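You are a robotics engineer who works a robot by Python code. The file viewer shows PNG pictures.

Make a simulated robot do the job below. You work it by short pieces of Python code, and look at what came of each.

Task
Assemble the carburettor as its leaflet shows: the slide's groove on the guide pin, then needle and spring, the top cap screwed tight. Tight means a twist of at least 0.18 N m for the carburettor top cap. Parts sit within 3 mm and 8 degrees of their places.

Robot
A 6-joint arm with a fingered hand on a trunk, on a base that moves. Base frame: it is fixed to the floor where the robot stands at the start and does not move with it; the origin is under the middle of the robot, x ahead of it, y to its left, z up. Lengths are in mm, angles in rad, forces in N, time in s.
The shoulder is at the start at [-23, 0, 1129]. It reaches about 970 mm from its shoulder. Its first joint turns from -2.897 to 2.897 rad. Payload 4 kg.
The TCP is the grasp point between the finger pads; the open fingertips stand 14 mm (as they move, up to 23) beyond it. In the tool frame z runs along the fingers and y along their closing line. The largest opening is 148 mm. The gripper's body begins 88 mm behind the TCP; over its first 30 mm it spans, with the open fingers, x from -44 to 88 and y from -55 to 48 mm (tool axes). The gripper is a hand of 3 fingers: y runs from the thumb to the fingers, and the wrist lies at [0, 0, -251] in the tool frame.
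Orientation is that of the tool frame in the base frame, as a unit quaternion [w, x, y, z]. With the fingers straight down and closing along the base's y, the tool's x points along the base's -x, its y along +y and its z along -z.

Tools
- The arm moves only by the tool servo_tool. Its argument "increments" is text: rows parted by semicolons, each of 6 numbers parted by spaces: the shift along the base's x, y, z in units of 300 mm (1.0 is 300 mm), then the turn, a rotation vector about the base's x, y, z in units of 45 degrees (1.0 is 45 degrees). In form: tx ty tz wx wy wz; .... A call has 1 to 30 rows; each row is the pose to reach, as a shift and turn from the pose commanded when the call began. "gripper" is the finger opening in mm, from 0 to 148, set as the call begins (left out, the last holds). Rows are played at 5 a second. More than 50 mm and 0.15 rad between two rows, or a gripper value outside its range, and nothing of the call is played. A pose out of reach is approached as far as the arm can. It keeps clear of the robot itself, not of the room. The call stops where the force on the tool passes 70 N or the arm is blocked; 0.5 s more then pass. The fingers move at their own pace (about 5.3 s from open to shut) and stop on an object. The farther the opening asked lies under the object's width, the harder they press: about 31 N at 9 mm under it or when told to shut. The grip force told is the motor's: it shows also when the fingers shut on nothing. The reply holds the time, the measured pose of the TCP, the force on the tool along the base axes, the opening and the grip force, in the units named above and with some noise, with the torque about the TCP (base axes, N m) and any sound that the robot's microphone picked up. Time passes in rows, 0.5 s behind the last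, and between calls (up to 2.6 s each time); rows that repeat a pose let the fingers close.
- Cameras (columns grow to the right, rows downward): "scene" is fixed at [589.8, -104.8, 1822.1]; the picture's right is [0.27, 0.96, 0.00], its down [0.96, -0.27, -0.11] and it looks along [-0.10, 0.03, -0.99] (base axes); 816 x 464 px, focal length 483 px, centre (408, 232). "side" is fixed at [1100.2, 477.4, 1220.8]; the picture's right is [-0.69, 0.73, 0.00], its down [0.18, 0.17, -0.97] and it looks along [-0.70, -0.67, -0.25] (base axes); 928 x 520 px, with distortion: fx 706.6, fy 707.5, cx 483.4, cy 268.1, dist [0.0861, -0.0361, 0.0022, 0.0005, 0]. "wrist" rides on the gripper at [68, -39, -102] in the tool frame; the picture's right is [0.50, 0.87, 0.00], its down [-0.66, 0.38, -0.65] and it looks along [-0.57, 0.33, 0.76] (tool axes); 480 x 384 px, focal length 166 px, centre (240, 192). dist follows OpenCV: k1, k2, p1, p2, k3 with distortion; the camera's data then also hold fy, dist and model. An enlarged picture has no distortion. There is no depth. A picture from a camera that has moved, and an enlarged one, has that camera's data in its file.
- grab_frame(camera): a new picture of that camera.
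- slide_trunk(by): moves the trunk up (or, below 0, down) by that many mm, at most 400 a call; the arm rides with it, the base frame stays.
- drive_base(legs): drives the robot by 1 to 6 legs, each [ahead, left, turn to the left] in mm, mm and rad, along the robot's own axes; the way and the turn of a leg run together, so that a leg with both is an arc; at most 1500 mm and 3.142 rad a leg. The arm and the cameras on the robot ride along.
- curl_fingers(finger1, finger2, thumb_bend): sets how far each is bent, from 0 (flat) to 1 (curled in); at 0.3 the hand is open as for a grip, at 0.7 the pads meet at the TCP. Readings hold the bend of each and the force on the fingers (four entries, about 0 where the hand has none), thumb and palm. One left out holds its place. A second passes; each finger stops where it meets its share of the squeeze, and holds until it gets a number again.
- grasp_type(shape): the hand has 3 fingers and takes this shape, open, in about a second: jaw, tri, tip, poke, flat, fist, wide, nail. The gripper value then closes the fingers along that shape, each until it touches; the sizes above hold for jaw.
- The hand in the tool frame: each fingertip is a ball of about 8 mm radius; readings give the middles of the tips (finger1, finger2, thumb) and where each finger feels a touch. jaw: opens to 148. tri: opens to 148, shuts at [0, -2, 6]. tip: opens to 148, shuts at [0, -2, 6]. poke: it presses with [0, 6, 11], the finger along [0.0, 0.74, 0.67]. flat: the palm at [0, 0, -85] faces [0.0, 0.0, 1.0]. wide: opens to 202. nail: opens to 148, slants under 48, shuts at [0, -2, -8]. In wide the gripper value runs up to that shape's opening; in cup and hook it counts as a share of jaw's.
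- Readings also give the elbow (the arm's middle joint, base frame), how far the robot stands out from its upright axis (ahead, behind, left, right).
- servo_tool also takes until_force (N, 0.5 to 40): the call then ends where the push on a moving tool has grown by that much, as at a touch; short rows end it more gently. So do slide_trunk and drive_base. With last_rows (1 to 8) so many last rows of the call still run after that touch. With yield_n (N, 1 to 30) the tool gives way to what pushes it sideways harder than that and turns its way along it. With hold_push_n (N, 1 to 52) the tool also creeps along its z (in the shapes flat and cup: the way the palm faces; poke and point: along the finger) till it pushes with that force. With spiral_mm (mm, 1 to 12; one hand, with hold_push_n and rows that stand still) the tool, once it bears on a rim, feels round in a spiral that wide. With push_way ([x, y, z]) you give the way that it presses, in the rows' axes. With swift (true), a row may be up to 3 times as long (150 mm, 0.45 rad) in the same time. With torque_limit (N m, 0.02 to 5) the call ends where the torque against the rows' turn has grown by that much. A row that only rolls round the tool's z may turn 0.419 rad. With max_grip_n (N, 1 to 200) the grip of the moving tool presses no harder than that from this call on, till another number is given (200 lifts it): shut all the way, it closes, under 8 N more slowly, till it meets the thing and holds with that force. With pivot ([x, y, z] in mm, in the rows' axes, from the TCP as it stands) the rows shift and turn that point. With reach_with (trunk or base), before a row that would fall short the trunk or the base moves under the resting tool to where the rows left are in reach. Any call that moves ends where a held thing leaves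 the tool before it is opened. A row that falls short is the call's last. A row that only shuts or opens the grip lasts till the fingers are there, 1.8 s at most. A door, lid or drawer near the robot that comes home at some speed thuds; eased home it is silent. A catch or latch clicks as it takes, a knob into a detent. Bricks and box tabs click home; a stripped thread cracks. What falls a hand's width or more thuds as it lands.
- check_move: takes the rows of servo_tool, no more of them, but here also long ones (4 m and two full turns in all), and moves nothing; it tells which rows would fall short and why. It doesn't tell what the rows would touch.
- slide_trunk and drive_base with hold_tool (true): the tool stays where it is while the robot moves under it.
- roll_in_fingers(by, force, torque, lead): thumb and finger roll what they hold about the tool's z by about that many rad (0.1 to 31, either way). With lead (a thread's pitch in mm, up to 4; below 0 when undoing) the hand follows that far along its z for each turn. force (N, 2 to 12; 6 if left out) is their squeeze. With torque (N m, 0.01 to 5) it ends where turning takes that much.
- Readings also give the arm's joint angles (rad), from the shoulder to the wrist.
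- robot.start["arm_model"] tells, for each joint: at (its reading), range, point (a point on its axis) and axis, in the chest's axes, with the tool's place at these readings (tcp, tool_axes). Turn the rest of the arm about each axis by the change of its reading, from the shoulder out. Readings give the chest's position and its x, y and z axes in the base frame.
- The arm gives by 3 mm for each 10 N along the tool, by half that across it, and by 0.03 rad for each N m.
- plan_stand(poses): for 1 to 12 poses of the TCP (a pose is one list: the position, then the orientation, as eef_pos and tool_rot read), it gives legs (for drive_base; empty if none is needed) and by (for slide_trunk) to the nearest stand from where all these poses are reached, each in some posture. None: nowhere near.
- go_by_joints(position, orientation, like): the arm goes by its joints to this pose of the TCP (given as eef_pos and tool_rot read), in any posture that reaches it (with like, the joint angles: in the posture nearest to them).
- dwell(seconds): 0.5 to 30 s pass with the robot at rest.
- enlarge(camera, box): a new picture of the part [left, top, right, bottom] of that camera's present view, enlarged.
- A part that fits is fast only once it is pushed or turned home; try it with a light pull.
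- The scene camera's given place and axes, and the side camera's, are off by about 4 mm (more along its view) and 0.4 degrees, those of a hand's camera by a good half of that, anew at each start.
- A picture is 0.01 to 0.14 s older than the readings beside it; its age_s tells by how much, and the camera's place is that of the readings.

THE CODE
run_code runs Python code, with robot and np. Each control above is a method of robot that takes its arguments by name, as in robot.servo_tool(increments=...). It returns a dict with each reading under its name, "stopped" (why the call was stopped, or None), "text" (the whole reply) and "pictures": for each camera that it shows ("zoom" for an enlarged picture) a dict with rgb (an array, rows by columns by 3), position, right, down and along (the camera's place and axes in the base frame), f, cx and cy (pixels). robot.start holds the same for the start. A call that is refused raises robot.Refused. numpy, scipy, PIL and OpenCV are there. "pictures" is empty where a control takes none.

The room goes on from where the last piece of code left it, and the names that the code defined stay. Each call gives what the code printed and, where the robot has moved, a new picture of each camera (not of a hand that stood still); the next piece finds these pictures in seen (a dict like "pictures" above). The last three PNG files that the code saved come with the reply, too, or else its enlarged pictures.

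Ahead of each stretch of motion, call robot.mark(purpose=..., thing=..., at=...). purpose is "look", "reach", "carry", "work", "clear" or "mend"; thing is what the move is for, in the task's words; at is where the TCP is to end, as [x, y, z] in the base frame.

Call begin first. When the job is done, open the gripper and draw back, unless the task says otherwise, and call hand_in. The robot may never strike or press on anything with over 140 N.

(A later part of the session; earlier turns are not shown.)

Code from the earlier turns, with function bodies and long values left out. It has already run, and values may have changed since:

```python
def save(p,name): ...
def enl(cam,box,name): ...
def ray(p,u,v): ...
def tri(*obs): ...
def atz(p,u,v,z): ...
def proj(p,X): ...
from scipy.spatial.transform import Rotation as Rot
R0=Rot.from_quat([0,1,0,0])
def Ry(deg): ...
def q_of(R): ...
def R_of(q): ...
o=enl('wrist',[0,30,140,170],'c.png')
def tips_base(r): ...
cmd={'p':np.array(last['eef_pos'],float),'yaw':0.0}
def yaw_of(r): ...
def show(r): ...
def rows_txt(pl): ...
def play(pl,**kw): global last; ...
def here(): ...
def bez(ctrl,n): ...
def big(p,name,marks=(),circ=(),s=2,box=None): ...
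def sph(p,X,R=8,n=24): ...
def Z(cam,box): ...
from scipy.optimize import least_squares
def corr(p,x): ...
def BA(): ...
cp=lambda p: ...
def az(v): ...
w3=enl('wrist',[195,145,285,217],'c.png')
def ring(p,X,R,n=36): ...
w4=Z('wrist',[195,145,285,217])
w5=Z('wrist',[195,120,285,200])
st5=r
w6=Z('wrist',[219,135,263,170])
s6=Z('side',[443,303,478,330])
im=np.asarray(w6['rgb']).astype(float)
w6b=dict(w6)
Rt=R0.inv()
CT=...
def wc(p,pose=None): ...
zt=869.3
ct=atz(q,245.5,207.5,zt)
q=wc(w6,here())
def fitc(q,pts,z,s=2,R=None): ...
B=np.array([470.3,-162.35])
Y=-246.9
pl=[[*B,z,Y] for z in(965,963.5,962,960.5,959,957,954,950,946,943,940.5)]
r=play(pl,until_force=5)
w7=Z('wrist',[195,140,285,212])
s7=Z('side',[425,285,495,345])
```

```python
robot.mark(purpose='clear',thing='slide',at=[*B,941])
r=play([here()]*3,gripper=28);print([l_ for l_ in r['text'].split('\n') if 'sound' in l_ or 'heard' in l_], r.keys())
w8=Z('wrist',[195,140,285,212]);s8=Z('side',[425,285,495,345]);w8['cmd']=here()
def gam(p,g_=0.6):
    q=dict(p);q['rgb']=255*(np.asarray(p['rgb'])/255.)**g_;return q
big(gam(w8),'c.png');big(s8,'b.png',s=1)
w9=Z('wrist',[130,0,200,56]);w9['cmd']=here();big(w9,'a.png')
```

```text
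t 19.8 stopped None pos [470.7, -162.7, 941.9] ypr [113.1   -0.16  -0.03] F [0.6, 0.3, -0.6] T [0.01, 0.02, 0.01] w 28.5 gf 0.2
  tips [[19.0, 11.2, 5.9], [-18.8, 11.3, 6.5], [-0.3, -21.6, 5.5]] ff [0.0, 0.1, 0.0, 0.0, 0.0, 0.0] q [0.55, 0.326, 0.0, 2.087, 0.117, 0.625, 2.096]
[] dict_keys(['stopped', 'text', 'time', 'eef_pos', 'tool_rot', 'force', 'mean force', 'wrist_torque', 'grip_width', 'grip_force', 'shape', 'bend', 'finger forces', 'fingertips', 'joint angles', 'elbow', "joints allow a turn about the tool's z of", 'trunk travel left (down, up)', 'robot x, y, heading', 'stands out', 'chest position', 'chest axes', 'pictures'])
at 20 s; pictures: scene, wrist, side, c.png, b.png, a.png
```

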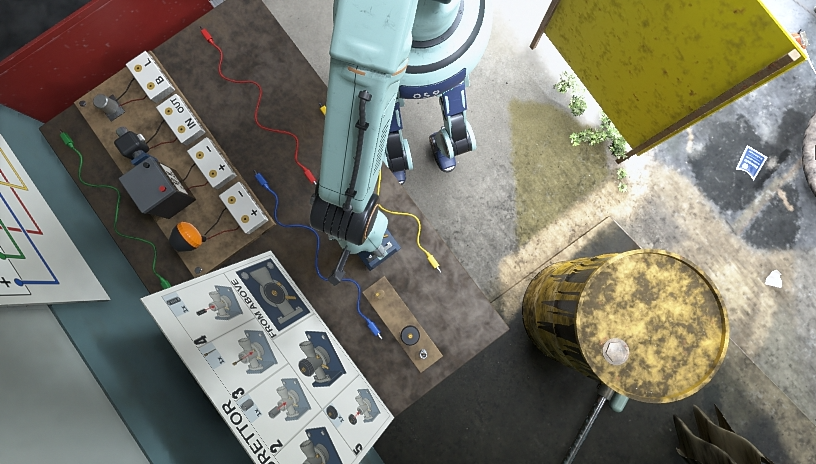

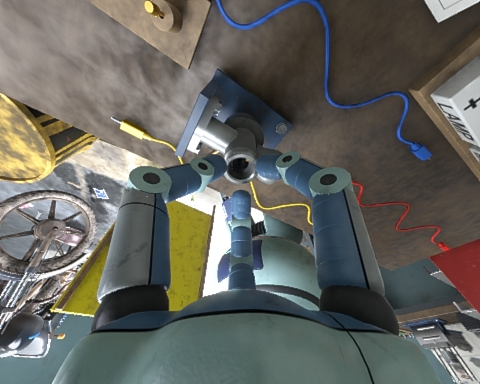

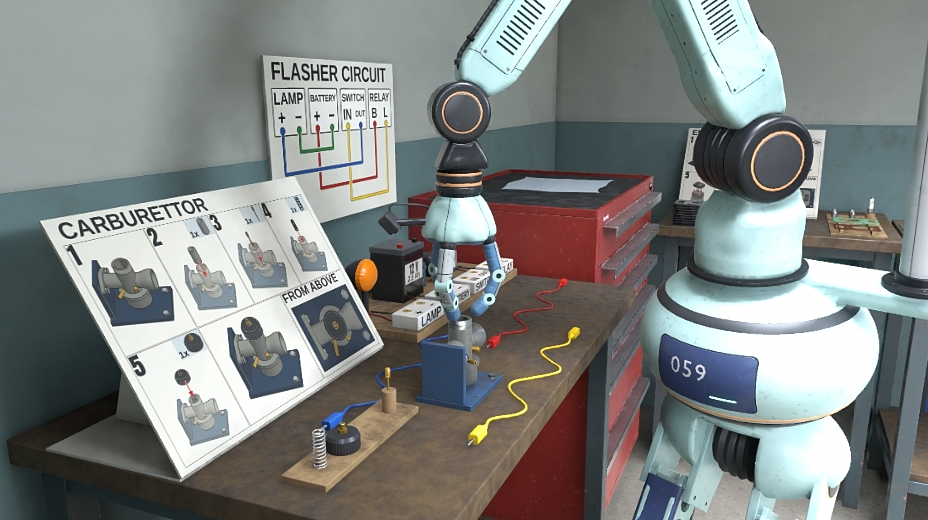

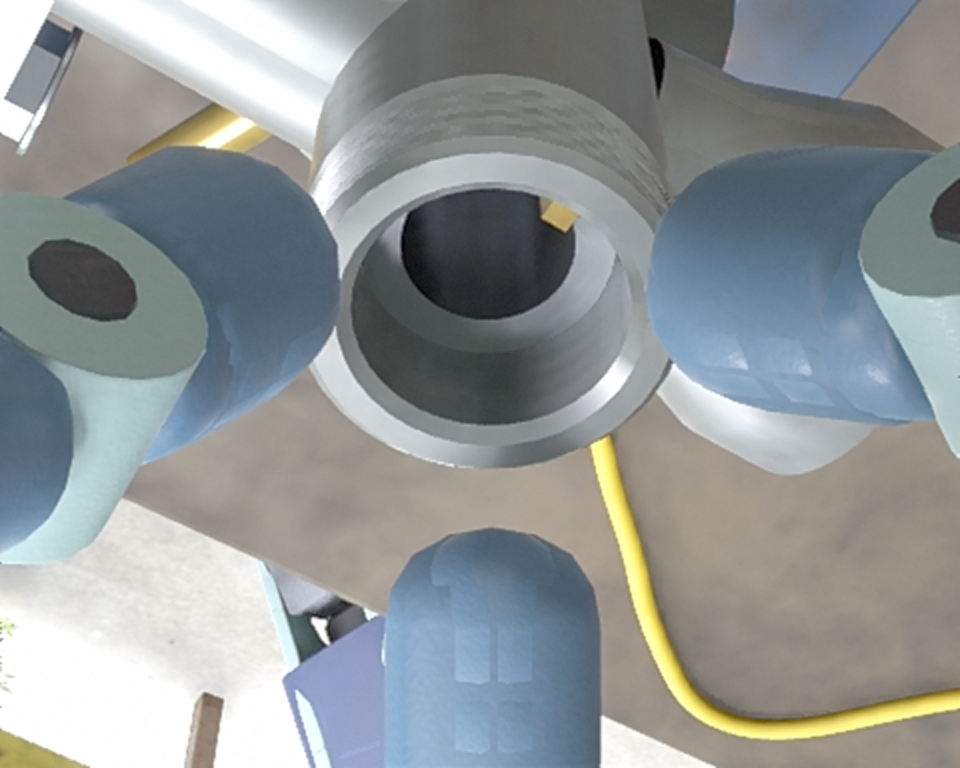

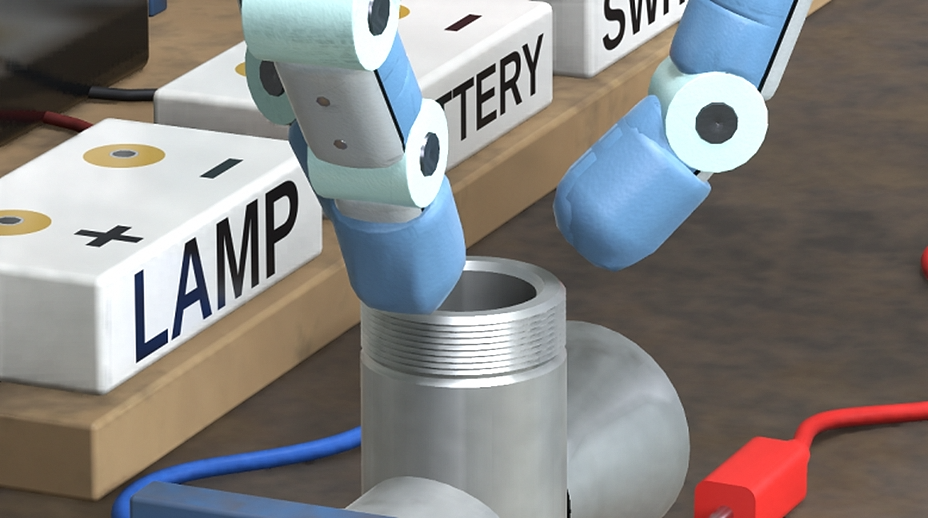

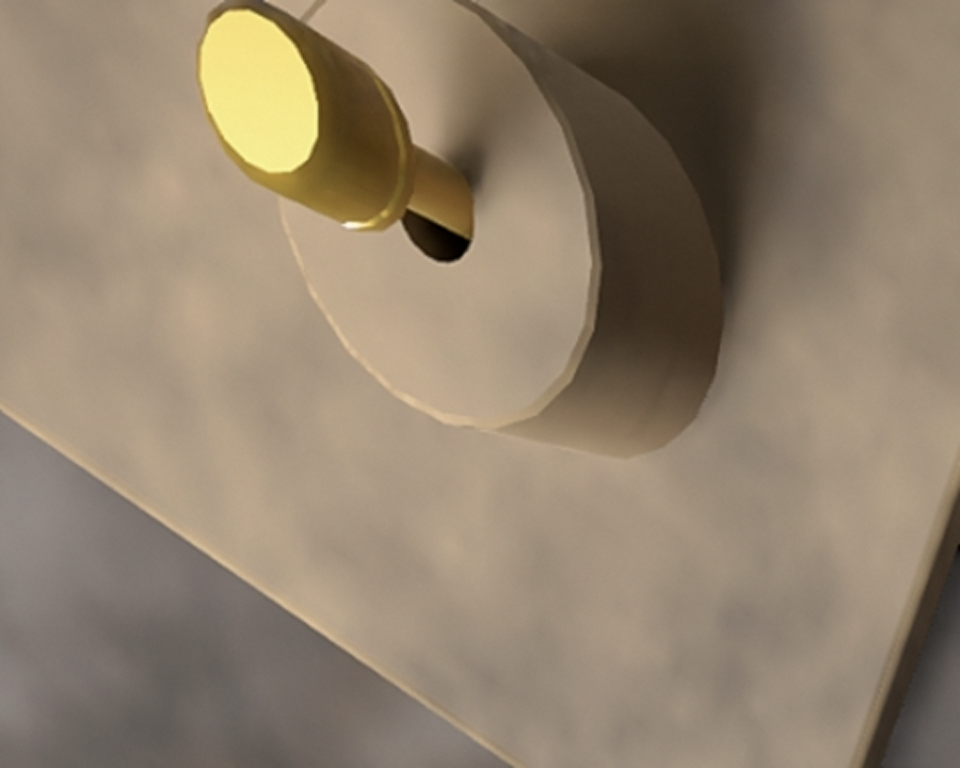

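```python
CT0=dict(CT)
CT['position']=CT0['position']+0.9*CT0['down']-1.0*CT0['along']-1.0*CT0['right']
print('slide',atz(wc(w3),246.8,208,868.3),'needle',atz(wc(w3),165.5,40,883.8),atz(wc(w9),130,45,883.8),'holder',atz(wc(w9),219,107.5,856))
q=wc(w8)
print('rim',fitc(q,[(337,315),(643,310),(490,445),(490,184)],922.7))
for z in(910,908,906,904): print(z,fitc(q,[(402,242),(576,242),(488,319),(425,292),(553,292)],z)[0])
N=np.array([586.0,-172.3])
robot.mark(purpose='reach',thing='needle',at=[*N,884.5])
pl=bez([[480,-163,965,Y],[*N,965,Y],[*N,930,Y],[*N,884.5,Y]],14);print(pl)
r=play(pl,gripper=22)
w10=Z('wrist',[205,145,275,201]);s10=Z('side',[360,345,420,405]);w10['cmd']=here();s10['cam']='side'
ax=[np.r_[cmd['p'][:2],z] for z in (883.7,873,856)]
big(w10,'c.png',[proj(wc(w10),x) for x in ax]);big(s10,'b.png',[proj(cp(s10),x) for x in ax],s=1)
```

```text
slide [ 621.06 -164.89  868.3 ] needle [ 586.41 -173.75  883.8 ] [ 585.27 -173.73  883.8 ] holder [ 585.4  -171.51  856.  ]
rim (array([ 469.37, -161.45,   12.44]), array([-0.07, -0.07,  0.06,  0.07]))
910 [ 469.04 -161.16    7.5 ]
908 [ 468.07 -160.45    7.61]
906 [ 467.11 -159.74    7.72]
904 [ 466.14 -159.03    7.83]
max step 18.12666490209947 9.921048172113442e-16
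[[ 472.29 -162.5   943.7  -246.9 ]
 [ 477.41 -162.91  947.82 -246.9 ]
 [ 486.83 -163.7   951.86 -246.9 ]
 [ 500.59 -164.88  954.82 -246.9 ]
 [ 517.5  -166.33  955.82 -246.9 ]
 [ 535.49 -167.89  954.2  -246.9 ]
 [ 552.27 -169.35  949.69 -246.9 ]
 [ 566.02 -170.55  942.38 -246.9 ]
 [ 575.83 -171.41  932.8  -246.9 ]
 [ 581.76 -171.93  921.77 -246.9 ]
 [ 584.68 -172.18  910.34 -246.9 ]
 [ 585.75 -172.28  899.63 -246.9 ]
 [ 585.98 -172.3   890.7  -246.9 ]
 [ 586.   -172.3   884.5  -246.9 ]]
t 23.0 stopped None pos [586.0, -172.8, 886.1] ypr [113.1   -0.25   0.03] F [0.0, -0.3, -0.6] T [-0.01, 0.0, 0.02] w 21.1 gf 0.1
  tips [[16.4, 10.3, 6.0], [-15.8, 8.7, 5.8], [-0.1, -18.6, 5.8]] ff [0.0, 0.0, 0.1, 0.0, 0.0, 0.0] q [0.443, 0.628, 0.0, 1.709, 0.089, 0.693, 2.229]
at 23 s; pictures: scene, wrist, side, c.png, b.png
```

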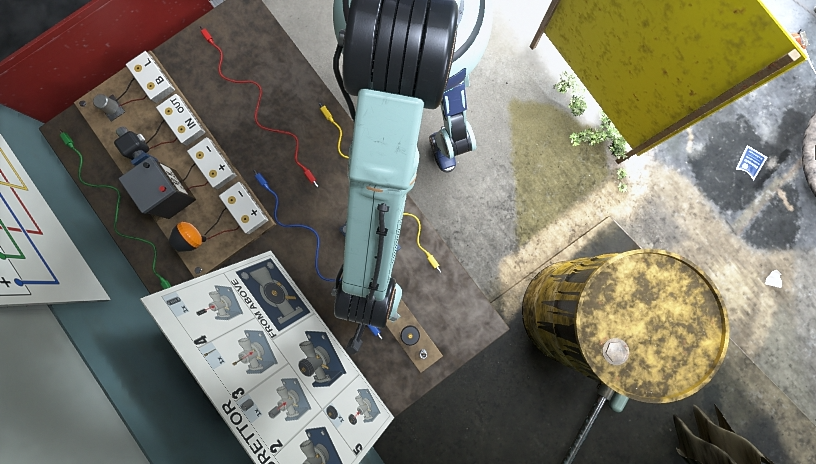

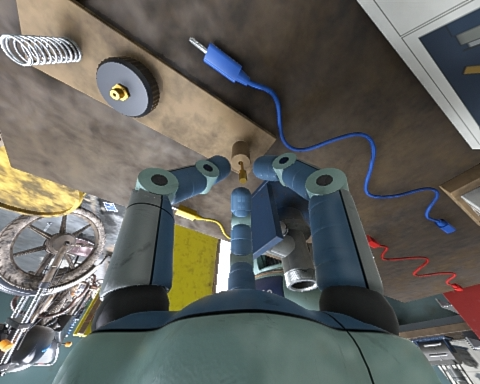

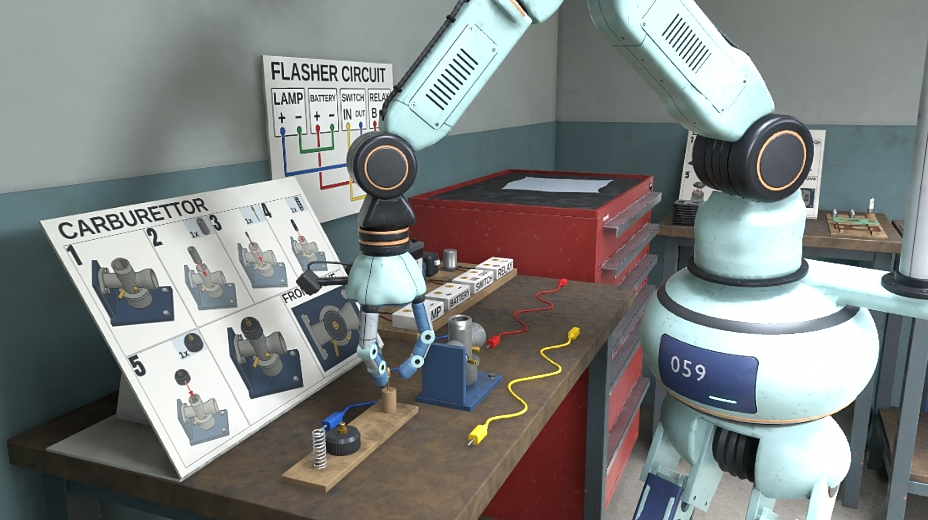

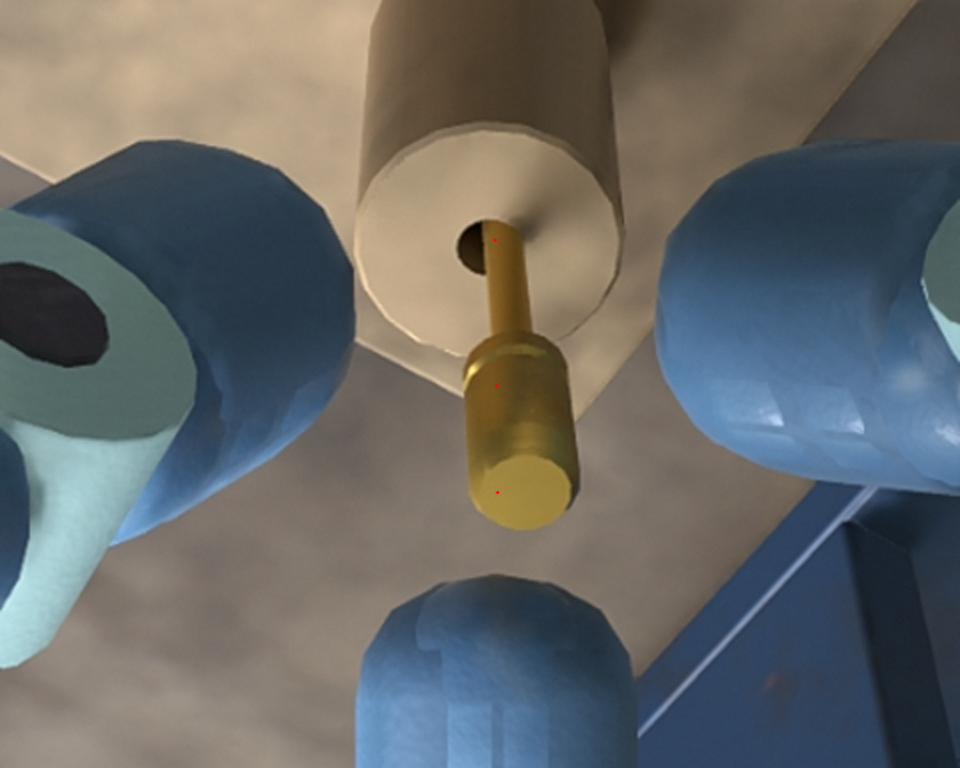

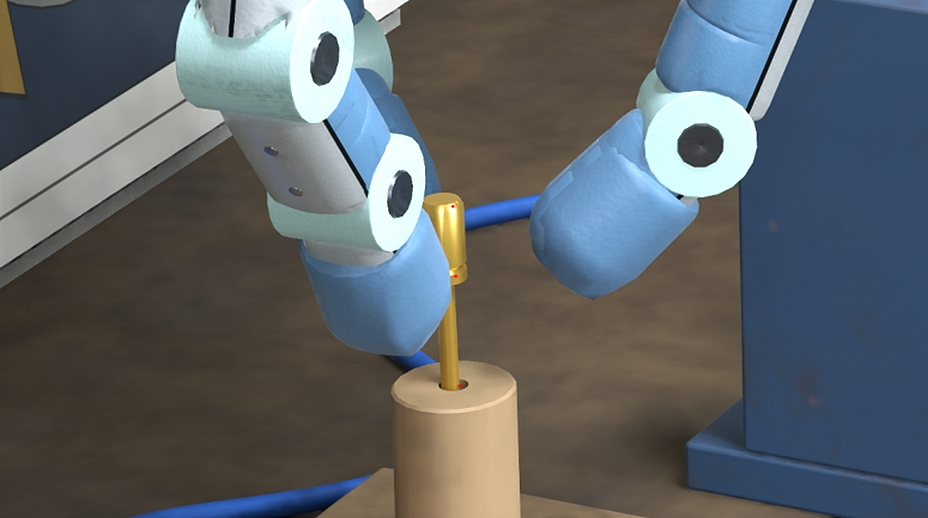

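```python
w11=Z('wrist',[0,20,170,130]);w11['cmd']=here()
r=play([here()]*5,gripper=0,max_grip_n=6)
w12=Z('wrist',[205,145,275,201]);s12=Z('side',[360,345,420,405]);w12['cmd']=here()
big(w12,'c.png');big(s12,'b.png',s=1);big(w11,'a.png');print(r.get('touch'))
```

```text
t 25.0 stopped None pos [585.6, -172.4, 884.9] ypr [113.1   -0.16  -0.03] F [0.4, 0.5, 0.4] T [0.0, 0.0, 0.01] w 1.5 gf 5.7
  tips [[8.9, 4.8, 5.0], [-7.7, 4.7, 5.6], [-0.2, -5.9, 5.9]] ff [5.6, 5.2, 0.0, 0.0, 5.3, 0.0] q [0.443, 0.628, 0.0, 1.709, 0.089, 0.693, 2.229]
[[3.9, 4.1, 5.3], [-2.6, 3.2, 5.5], [1.7, -0.9, 5.5]]
at 25 s; pictures: scene, wrist, side, c.png, b.png, a.png
```

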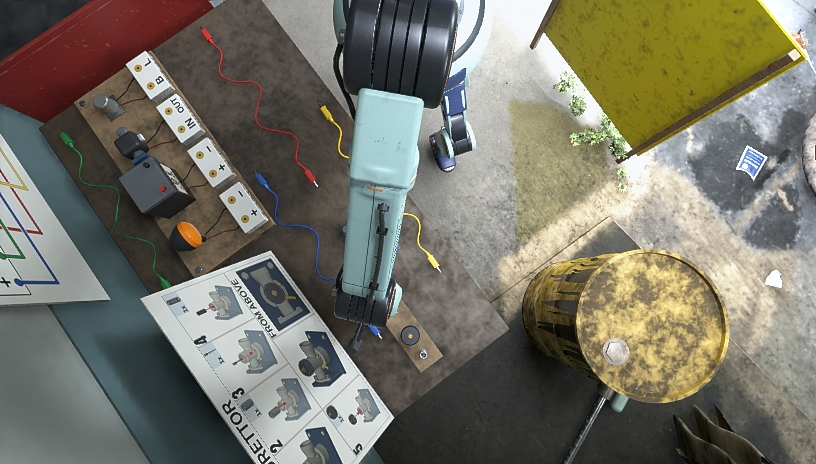

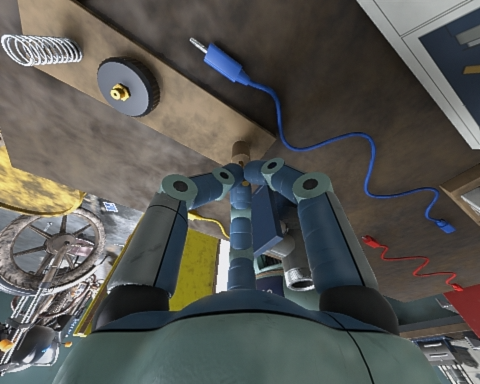

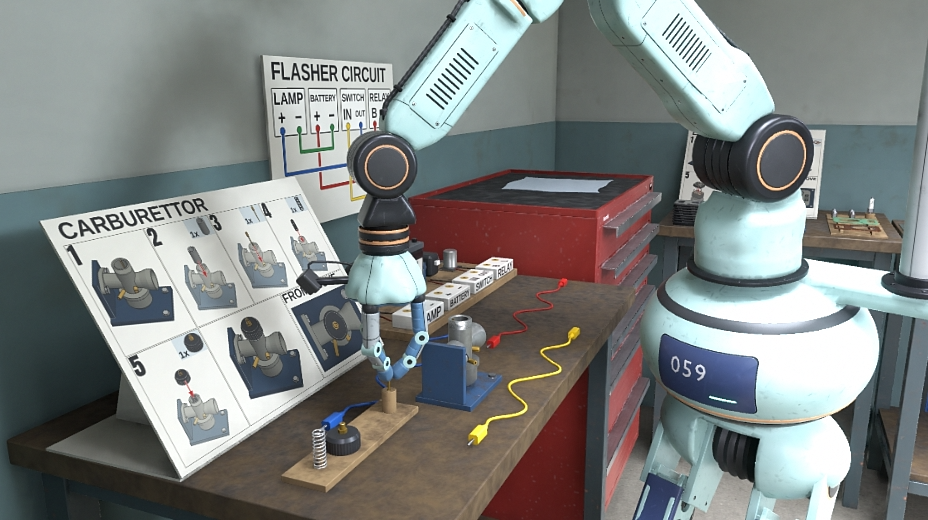

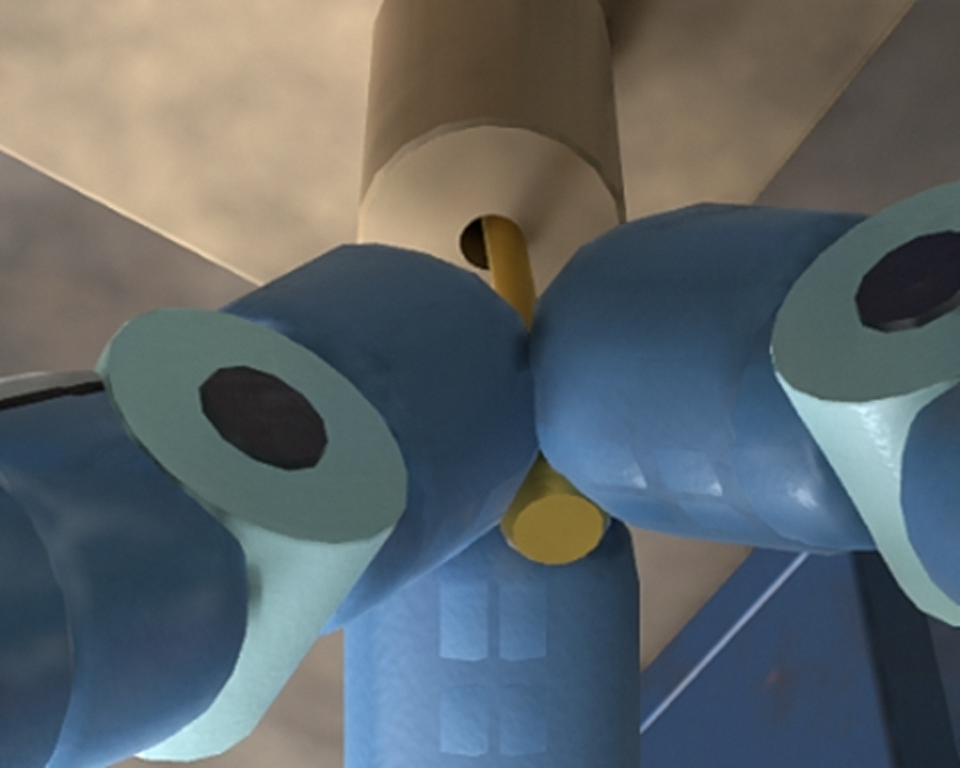

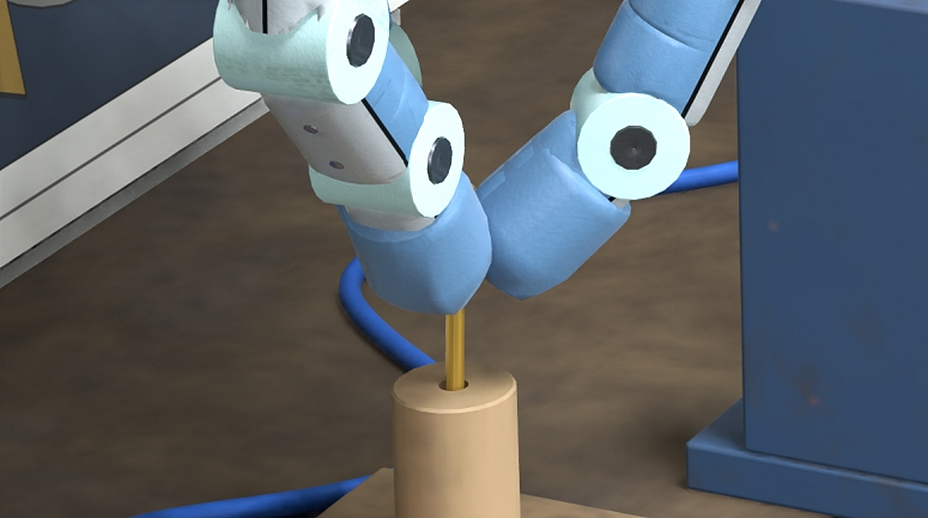

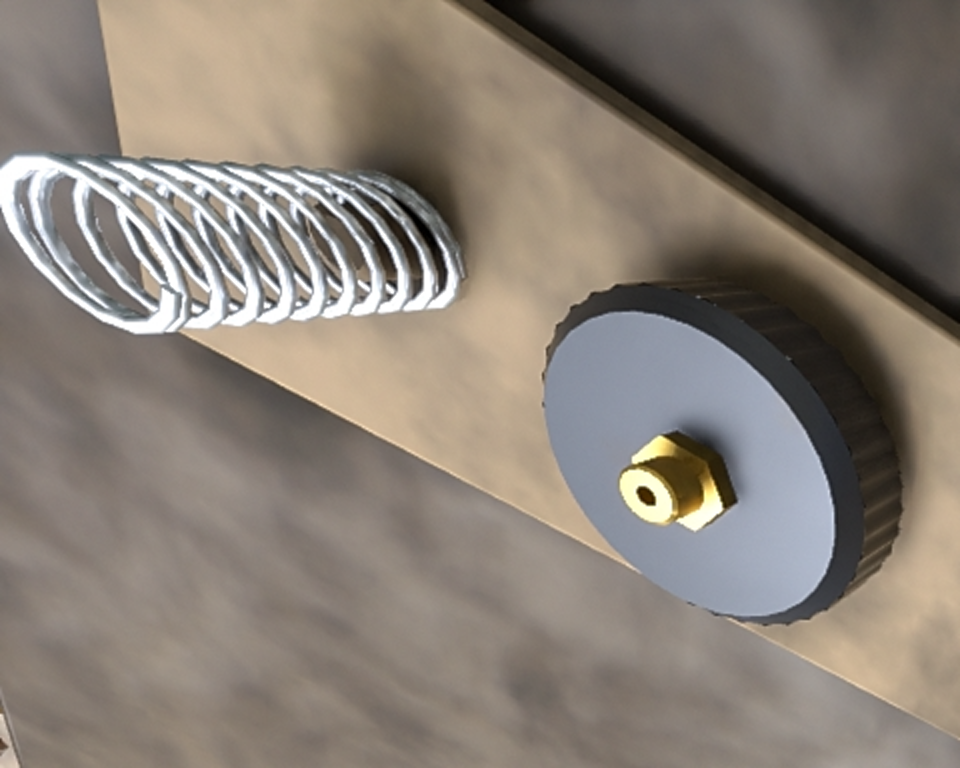

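```python
robot.mark(purpose='carry',thing='needle',at=[470,-162,940])
p0=here();rt=np.array([-0.6,-0.8])
pl=[[*(p0[:2]+rt*min(dz,30)/30*1.0),p0[2]+dz,Y] for dz in(3,8,15,23,31,39,46)]
r=play(pl)
w13=Z('wrist',[200,115,280,195]);s13=Z('side',[355,325,420,395]);w13['cmd']=here();s13['cam']='side'
ax=[np.r_[cmd['p'][:2],cmd['p'][2]-z] for z in (0,20,30,40,50,56)]
big(w13,'c.png',[proj(wc(w13),x) for x in ax]);big(s13,'b.png',[proj(cp(s13),x) for x in ax],s=1)
```

```text
t 26.9 stopped None pos [585.9, -173.3, 930.8] ypr [113.1   -0.16  -0.03] F [0.1, 0.0, 0.5] T [-0.01, 0.02, 0.02] w 1.6 gf 6.3
  tips [[8.9, 4.8, 5.0], [-7.7, 4.7, 5.6], [-0.2, -5.9, 5.9]] ff [6.1, 5.5, 0.0, 0.0, 4.9, 0.0] q [0.45, 0.546, 0.0, 1.698, 0.082, 0.785, 2.234]
at 27 s; pictures: scene, wrist, side, c.png, b.png
```

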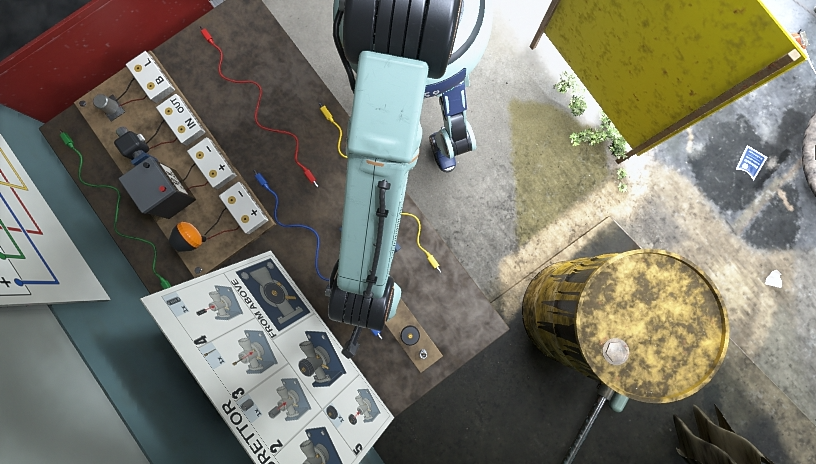

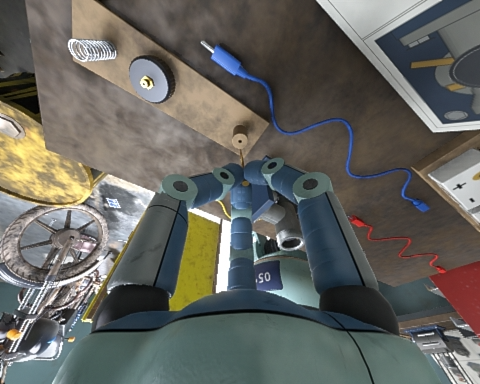

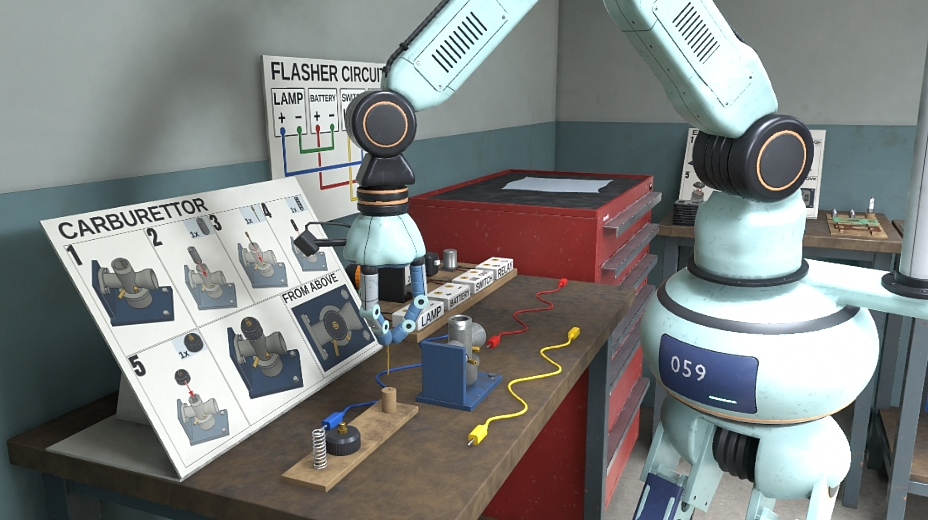

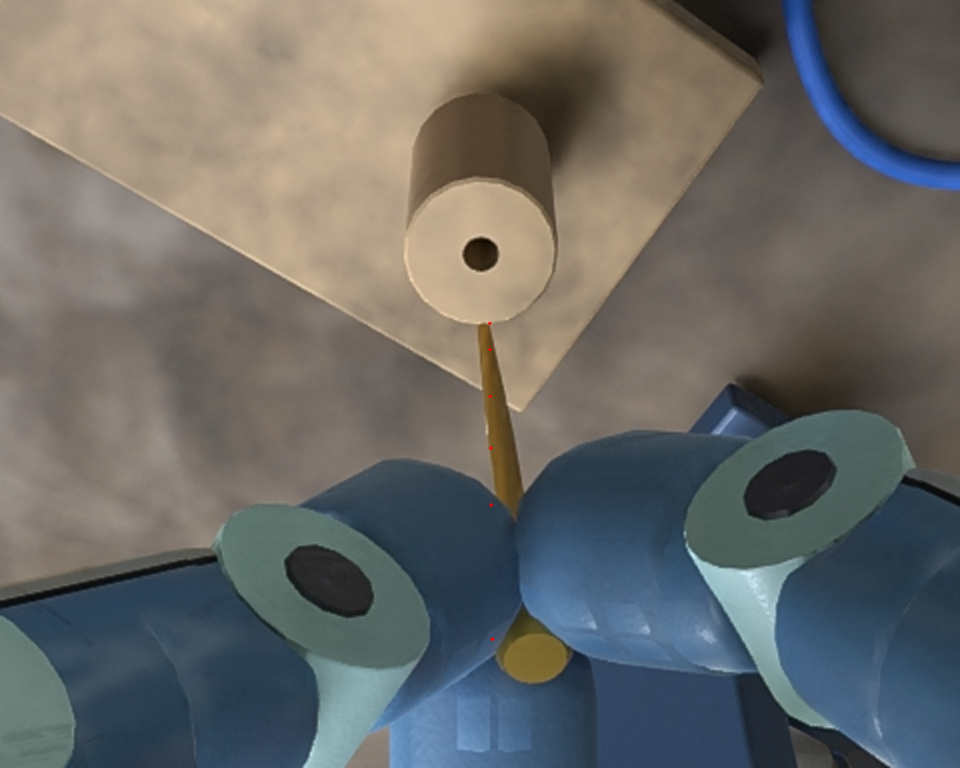

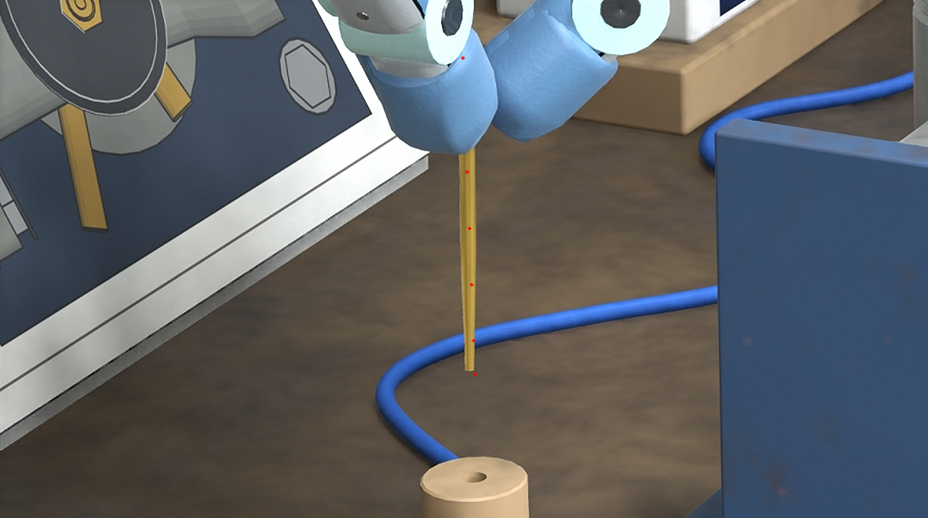

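```python
cmd['tilt']=np.zeros(2)
def Rfull(yaw,t): return Rot.from_rotvec([t[0],t[1],0])*Ry(yaw)
def here(): return np.r_[cmd['p'],cmd['yaw'],cmd['tilt']]
def pad(p): p=np.array(p,float);return p if len(p)==6 else np.r_[p,0,0]
def rows_txt(pl):
    out=[]
    for p in map(pad,pl):
        if np.allclose(p[4:],0) and np.allclose(cmd['tilt'],0): w=np.array([0,0,p[3]-cmd['yaw']])
        else: w=np.degrees((Rfull(p[3],p[4:])*Rfull(cmd['yaw'],cmd['tilt']).inv()).as_rotvec())
        out.append('%.6f %.6f %.6f %.6f %.6f %.6f'%(*((p[:3]-cmd['p'])/300),*(w/45)))
    return '; '.join(out)
_play=play
def play(pl,**kw):
    r=_play(pl,**kw);cmd['tilt']=pad(pl[-1])[4:].copy()
    for k_ in r:
        if k_ not in st5 and k_ not in('mean force',): print('  ',k_,r[k_])
    return r
def wc(p,pose=None):
    pose=pad(p['cmd'] if pose is None else pose)
    q=dict(p);R=Rfull(pose[3],pose[4:]);q['position']=pose[:3]+R.apply(CT['position'])
    for k_ in('right','down','along'): q[k_]=R.apply(CT[k_])
    return q
sr=np.array([-0.8,0.6]);dn=np.r_[3.8*rt+1.4*sr,55.5];dn/=np.linalg.norm(dn)
tl=np.cross(dn,[0,0,1])[:2];tip0=np.r_[-0.65*rt,-55.5];tip=Rot.from_rotvec([*tl,0]).apply(tip0);print(tl,tip)
BC=np.array([469.2,-161.3]);G=BC-tip[:2];p0=here()
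pl=bez([[*p0[:2],990,Y,*tl*0.3],[G[0]+10,G[1],1005,Y,*tl],[*G,981,Y,*tl]],14);print(pl[:,:3])
r=play(pl)
w14=Z('wrist',[205,125,275,195]);s14=Z('side',[430,275,490,335]);w14['cmd']=here();s14['cam']='side'
big(gam(w14),'c.png');big(s14,'b.png',s=1)
```

```text
[-0.04  0.06] [ -3.    -1.67 -55.4 ]
max step 16.158627290725047 9.921048172113442e-16
[[ 585.04 -173.05  936.5 ]
 [ 583.23 -172.82  944.87]
 [ 578.96 -172.26  954.53]
 [ 571.54 -171.31  964.43]
 [ 560.89 -169.94  973.61]
 [ 547.54 -168.24  981.32]
 [ 532.55 -166.36  987.06]
 [ 517.3  -164.48  990.58]
 [ 503.18 -162.79  991.9 ]
 [ 491.36 -161.42  991.28]
 [ 482.5  -160.46  989.21]
 [ 476.72 -159.91  986.32]
 [ 473.56 -159.67  983.34]
 [ 472.2  -159.63  981.  ]]
t 30.1 stopped None pos [472.3, -161.1, 981.5] ypr [113.21   0.52   3.91] F [0.2, -0.5, 0.3] T [0.01, -0.01, 0.0] w 1.2 gf 5.3
  tips [[9.0, 5.7, 4.5], [-8.1, 5.0, 6.1], [-0.2, -5.9, 5.9]] ff [6.3, 6.0, 0.0, 0.0, 4.4, 0.1] q [0.51, 0.26, 0.0, 2.035, 0.005, 0.768, 2.225]
at 30 s; pictures: scene, wrist, side, c.png, b.png
```

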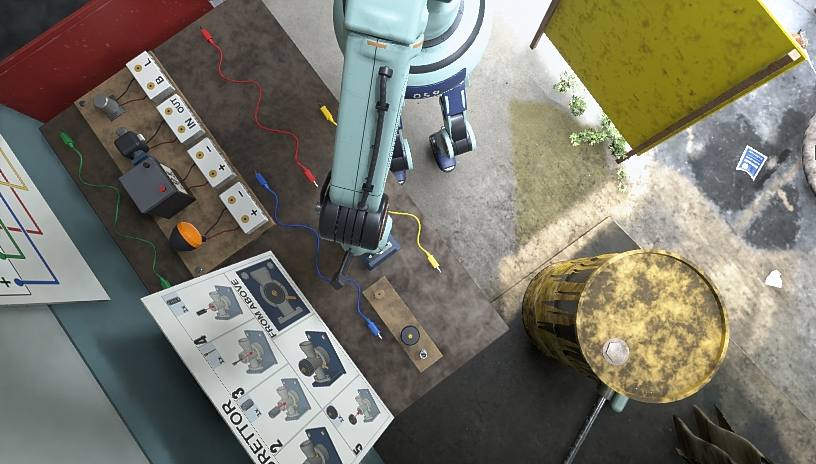

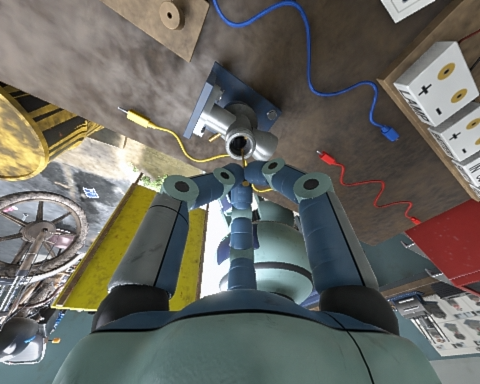

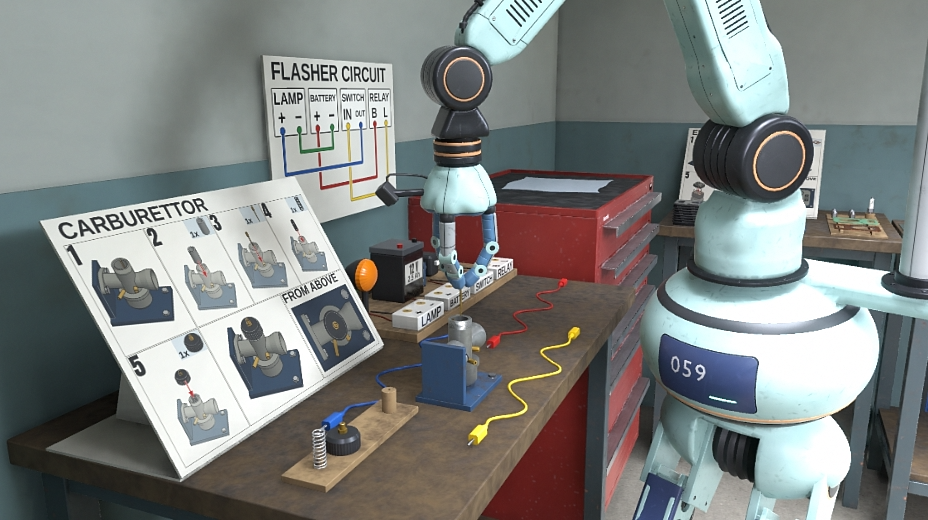

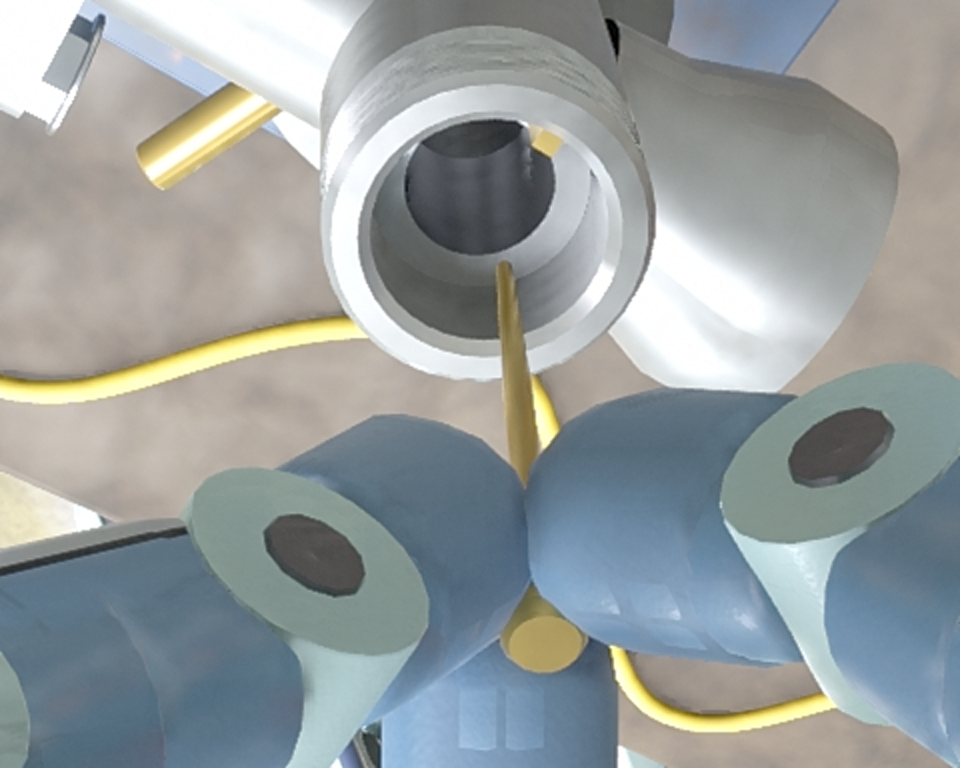

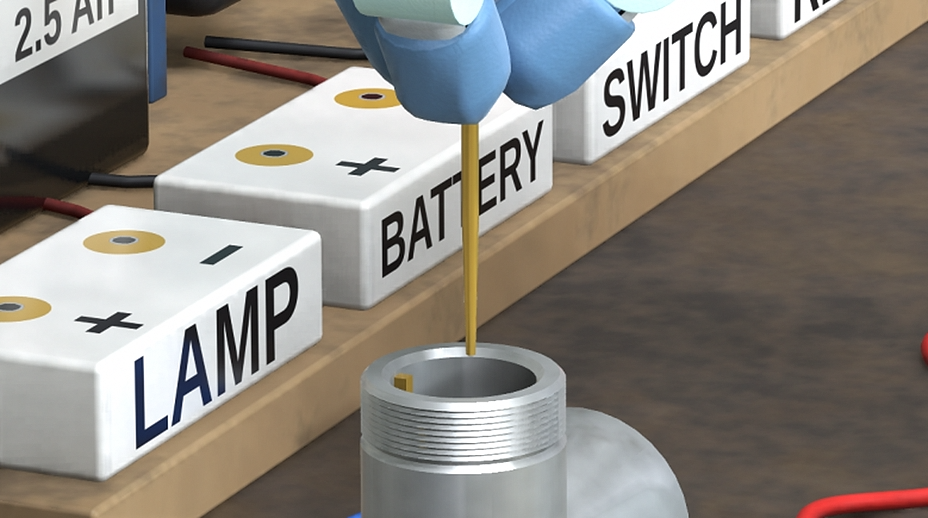

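```python
G=G+[1.5,0]
pl=[[*G,z,Y,*tl] for z in(978,973,968,963,958,953,949,945,942,940,938.5)]
r=play(pl,until_force=2.5)
w15=Z('wrist',[205,135,275,200]);s15=Z('side',[430,285,490,345]);w15['cmd']=here();s15['cam']='side'
big(gam(w15),'c.png');big(s15,'b.png',s=1)
```

```text
t 32.7 stopped None pos [472.9, -159.0, 940.0] ypr [113.21   0.58   4.01] F [0.3, 0.0, 0.5] T [0.03, 0.01, 0.01] w 1.2 gf 5.9
  tips [[9.0, 5.7, 4.5], [-8.1, 5.0, 6.1], [-0.2, -5.9, 5.9]] ff [6.5, 6.1, 0.0, 0.0, 4.2, 0.0] q [0.504, 0.344, 0.0, 2.061, 0.005, 0.658, 2.231]
at 33 s; pictures: scene, wrist, side, c.png, b.png
```

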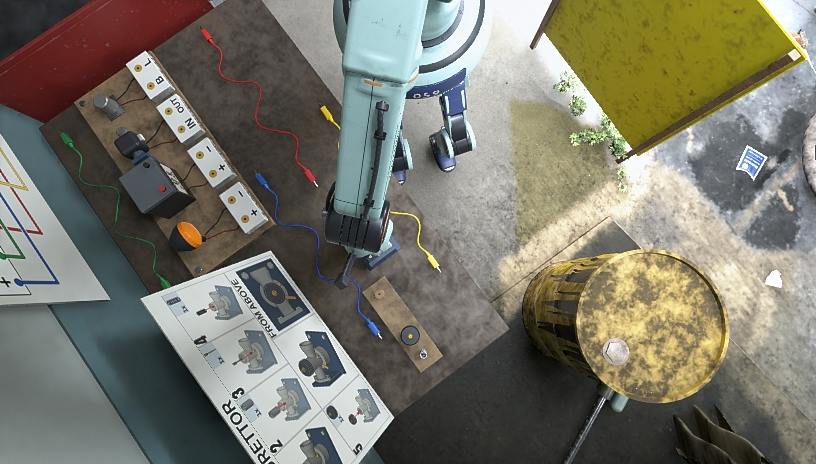

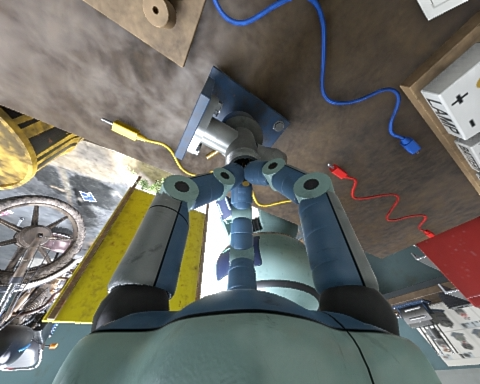

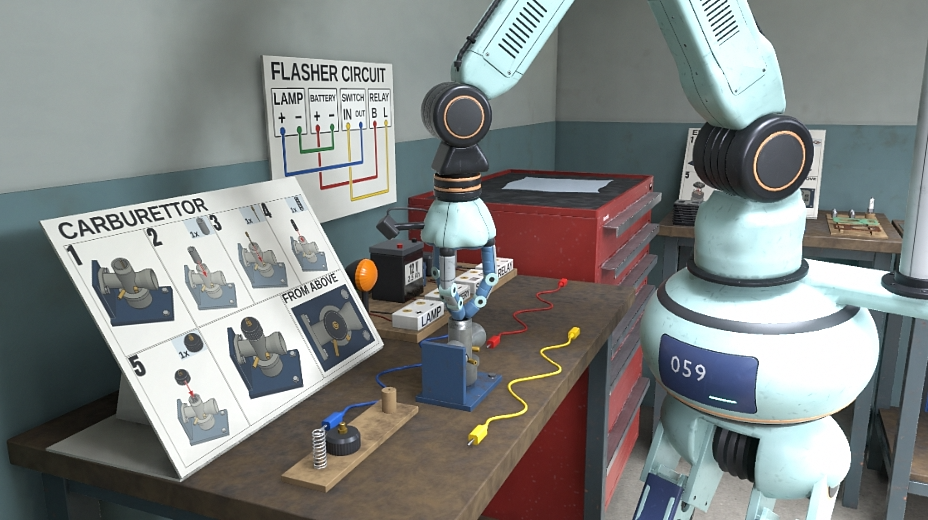

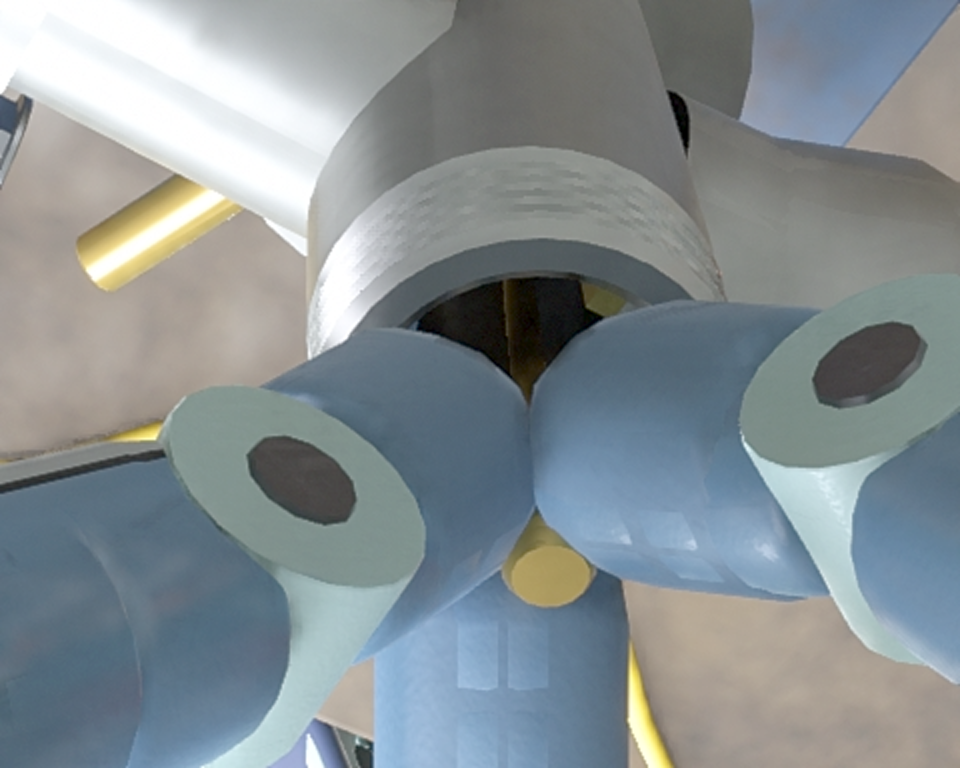

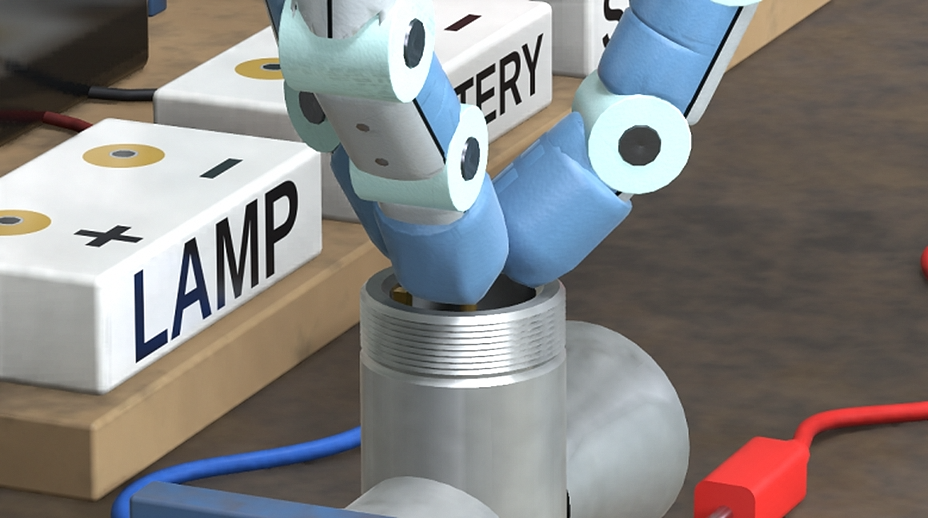

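```python
robot.mark(purpose='clear',thing='needle',at=[*G,939])
r=play([here()]*3,gripper=26)
w16=Z('wrist',[215,140,270,190]);s16=Z('side',[430,285,490,345]);w16['cmd']=here()
big(gam(w16),'c.png');big(s16,'b.png',s=1)
print('spring',atz(wc(w11),47,121,868),'cap',atz(wc(w11),323,247,858.2))
```

```text
t 34.3 stopped None pos [473.0, -159.0, 940.2] ypr [113.21   0.62   3.85] F [0.8, 0.9, -0.1] T [-0.02, 0.01, -0.03] w 25.7 gf 0.1
  tips [[17.3, 11.1, 6.4], [-17.4, 9.8, 5.9], [0.7, -20.9, 6.3]] ff [0.1, 0.0, 0.0, 0.0, 0.0, 0.1] q [0.504, 0.342, 0.0, 2.061, 0.005, 0.66, 2.231]
spring [ 722.08 -120.43  868.  ] cap [ 681.66 -135.62  858.2 ]
at 34 s; pictures: scene, wrist, side, c.png, b.png
```

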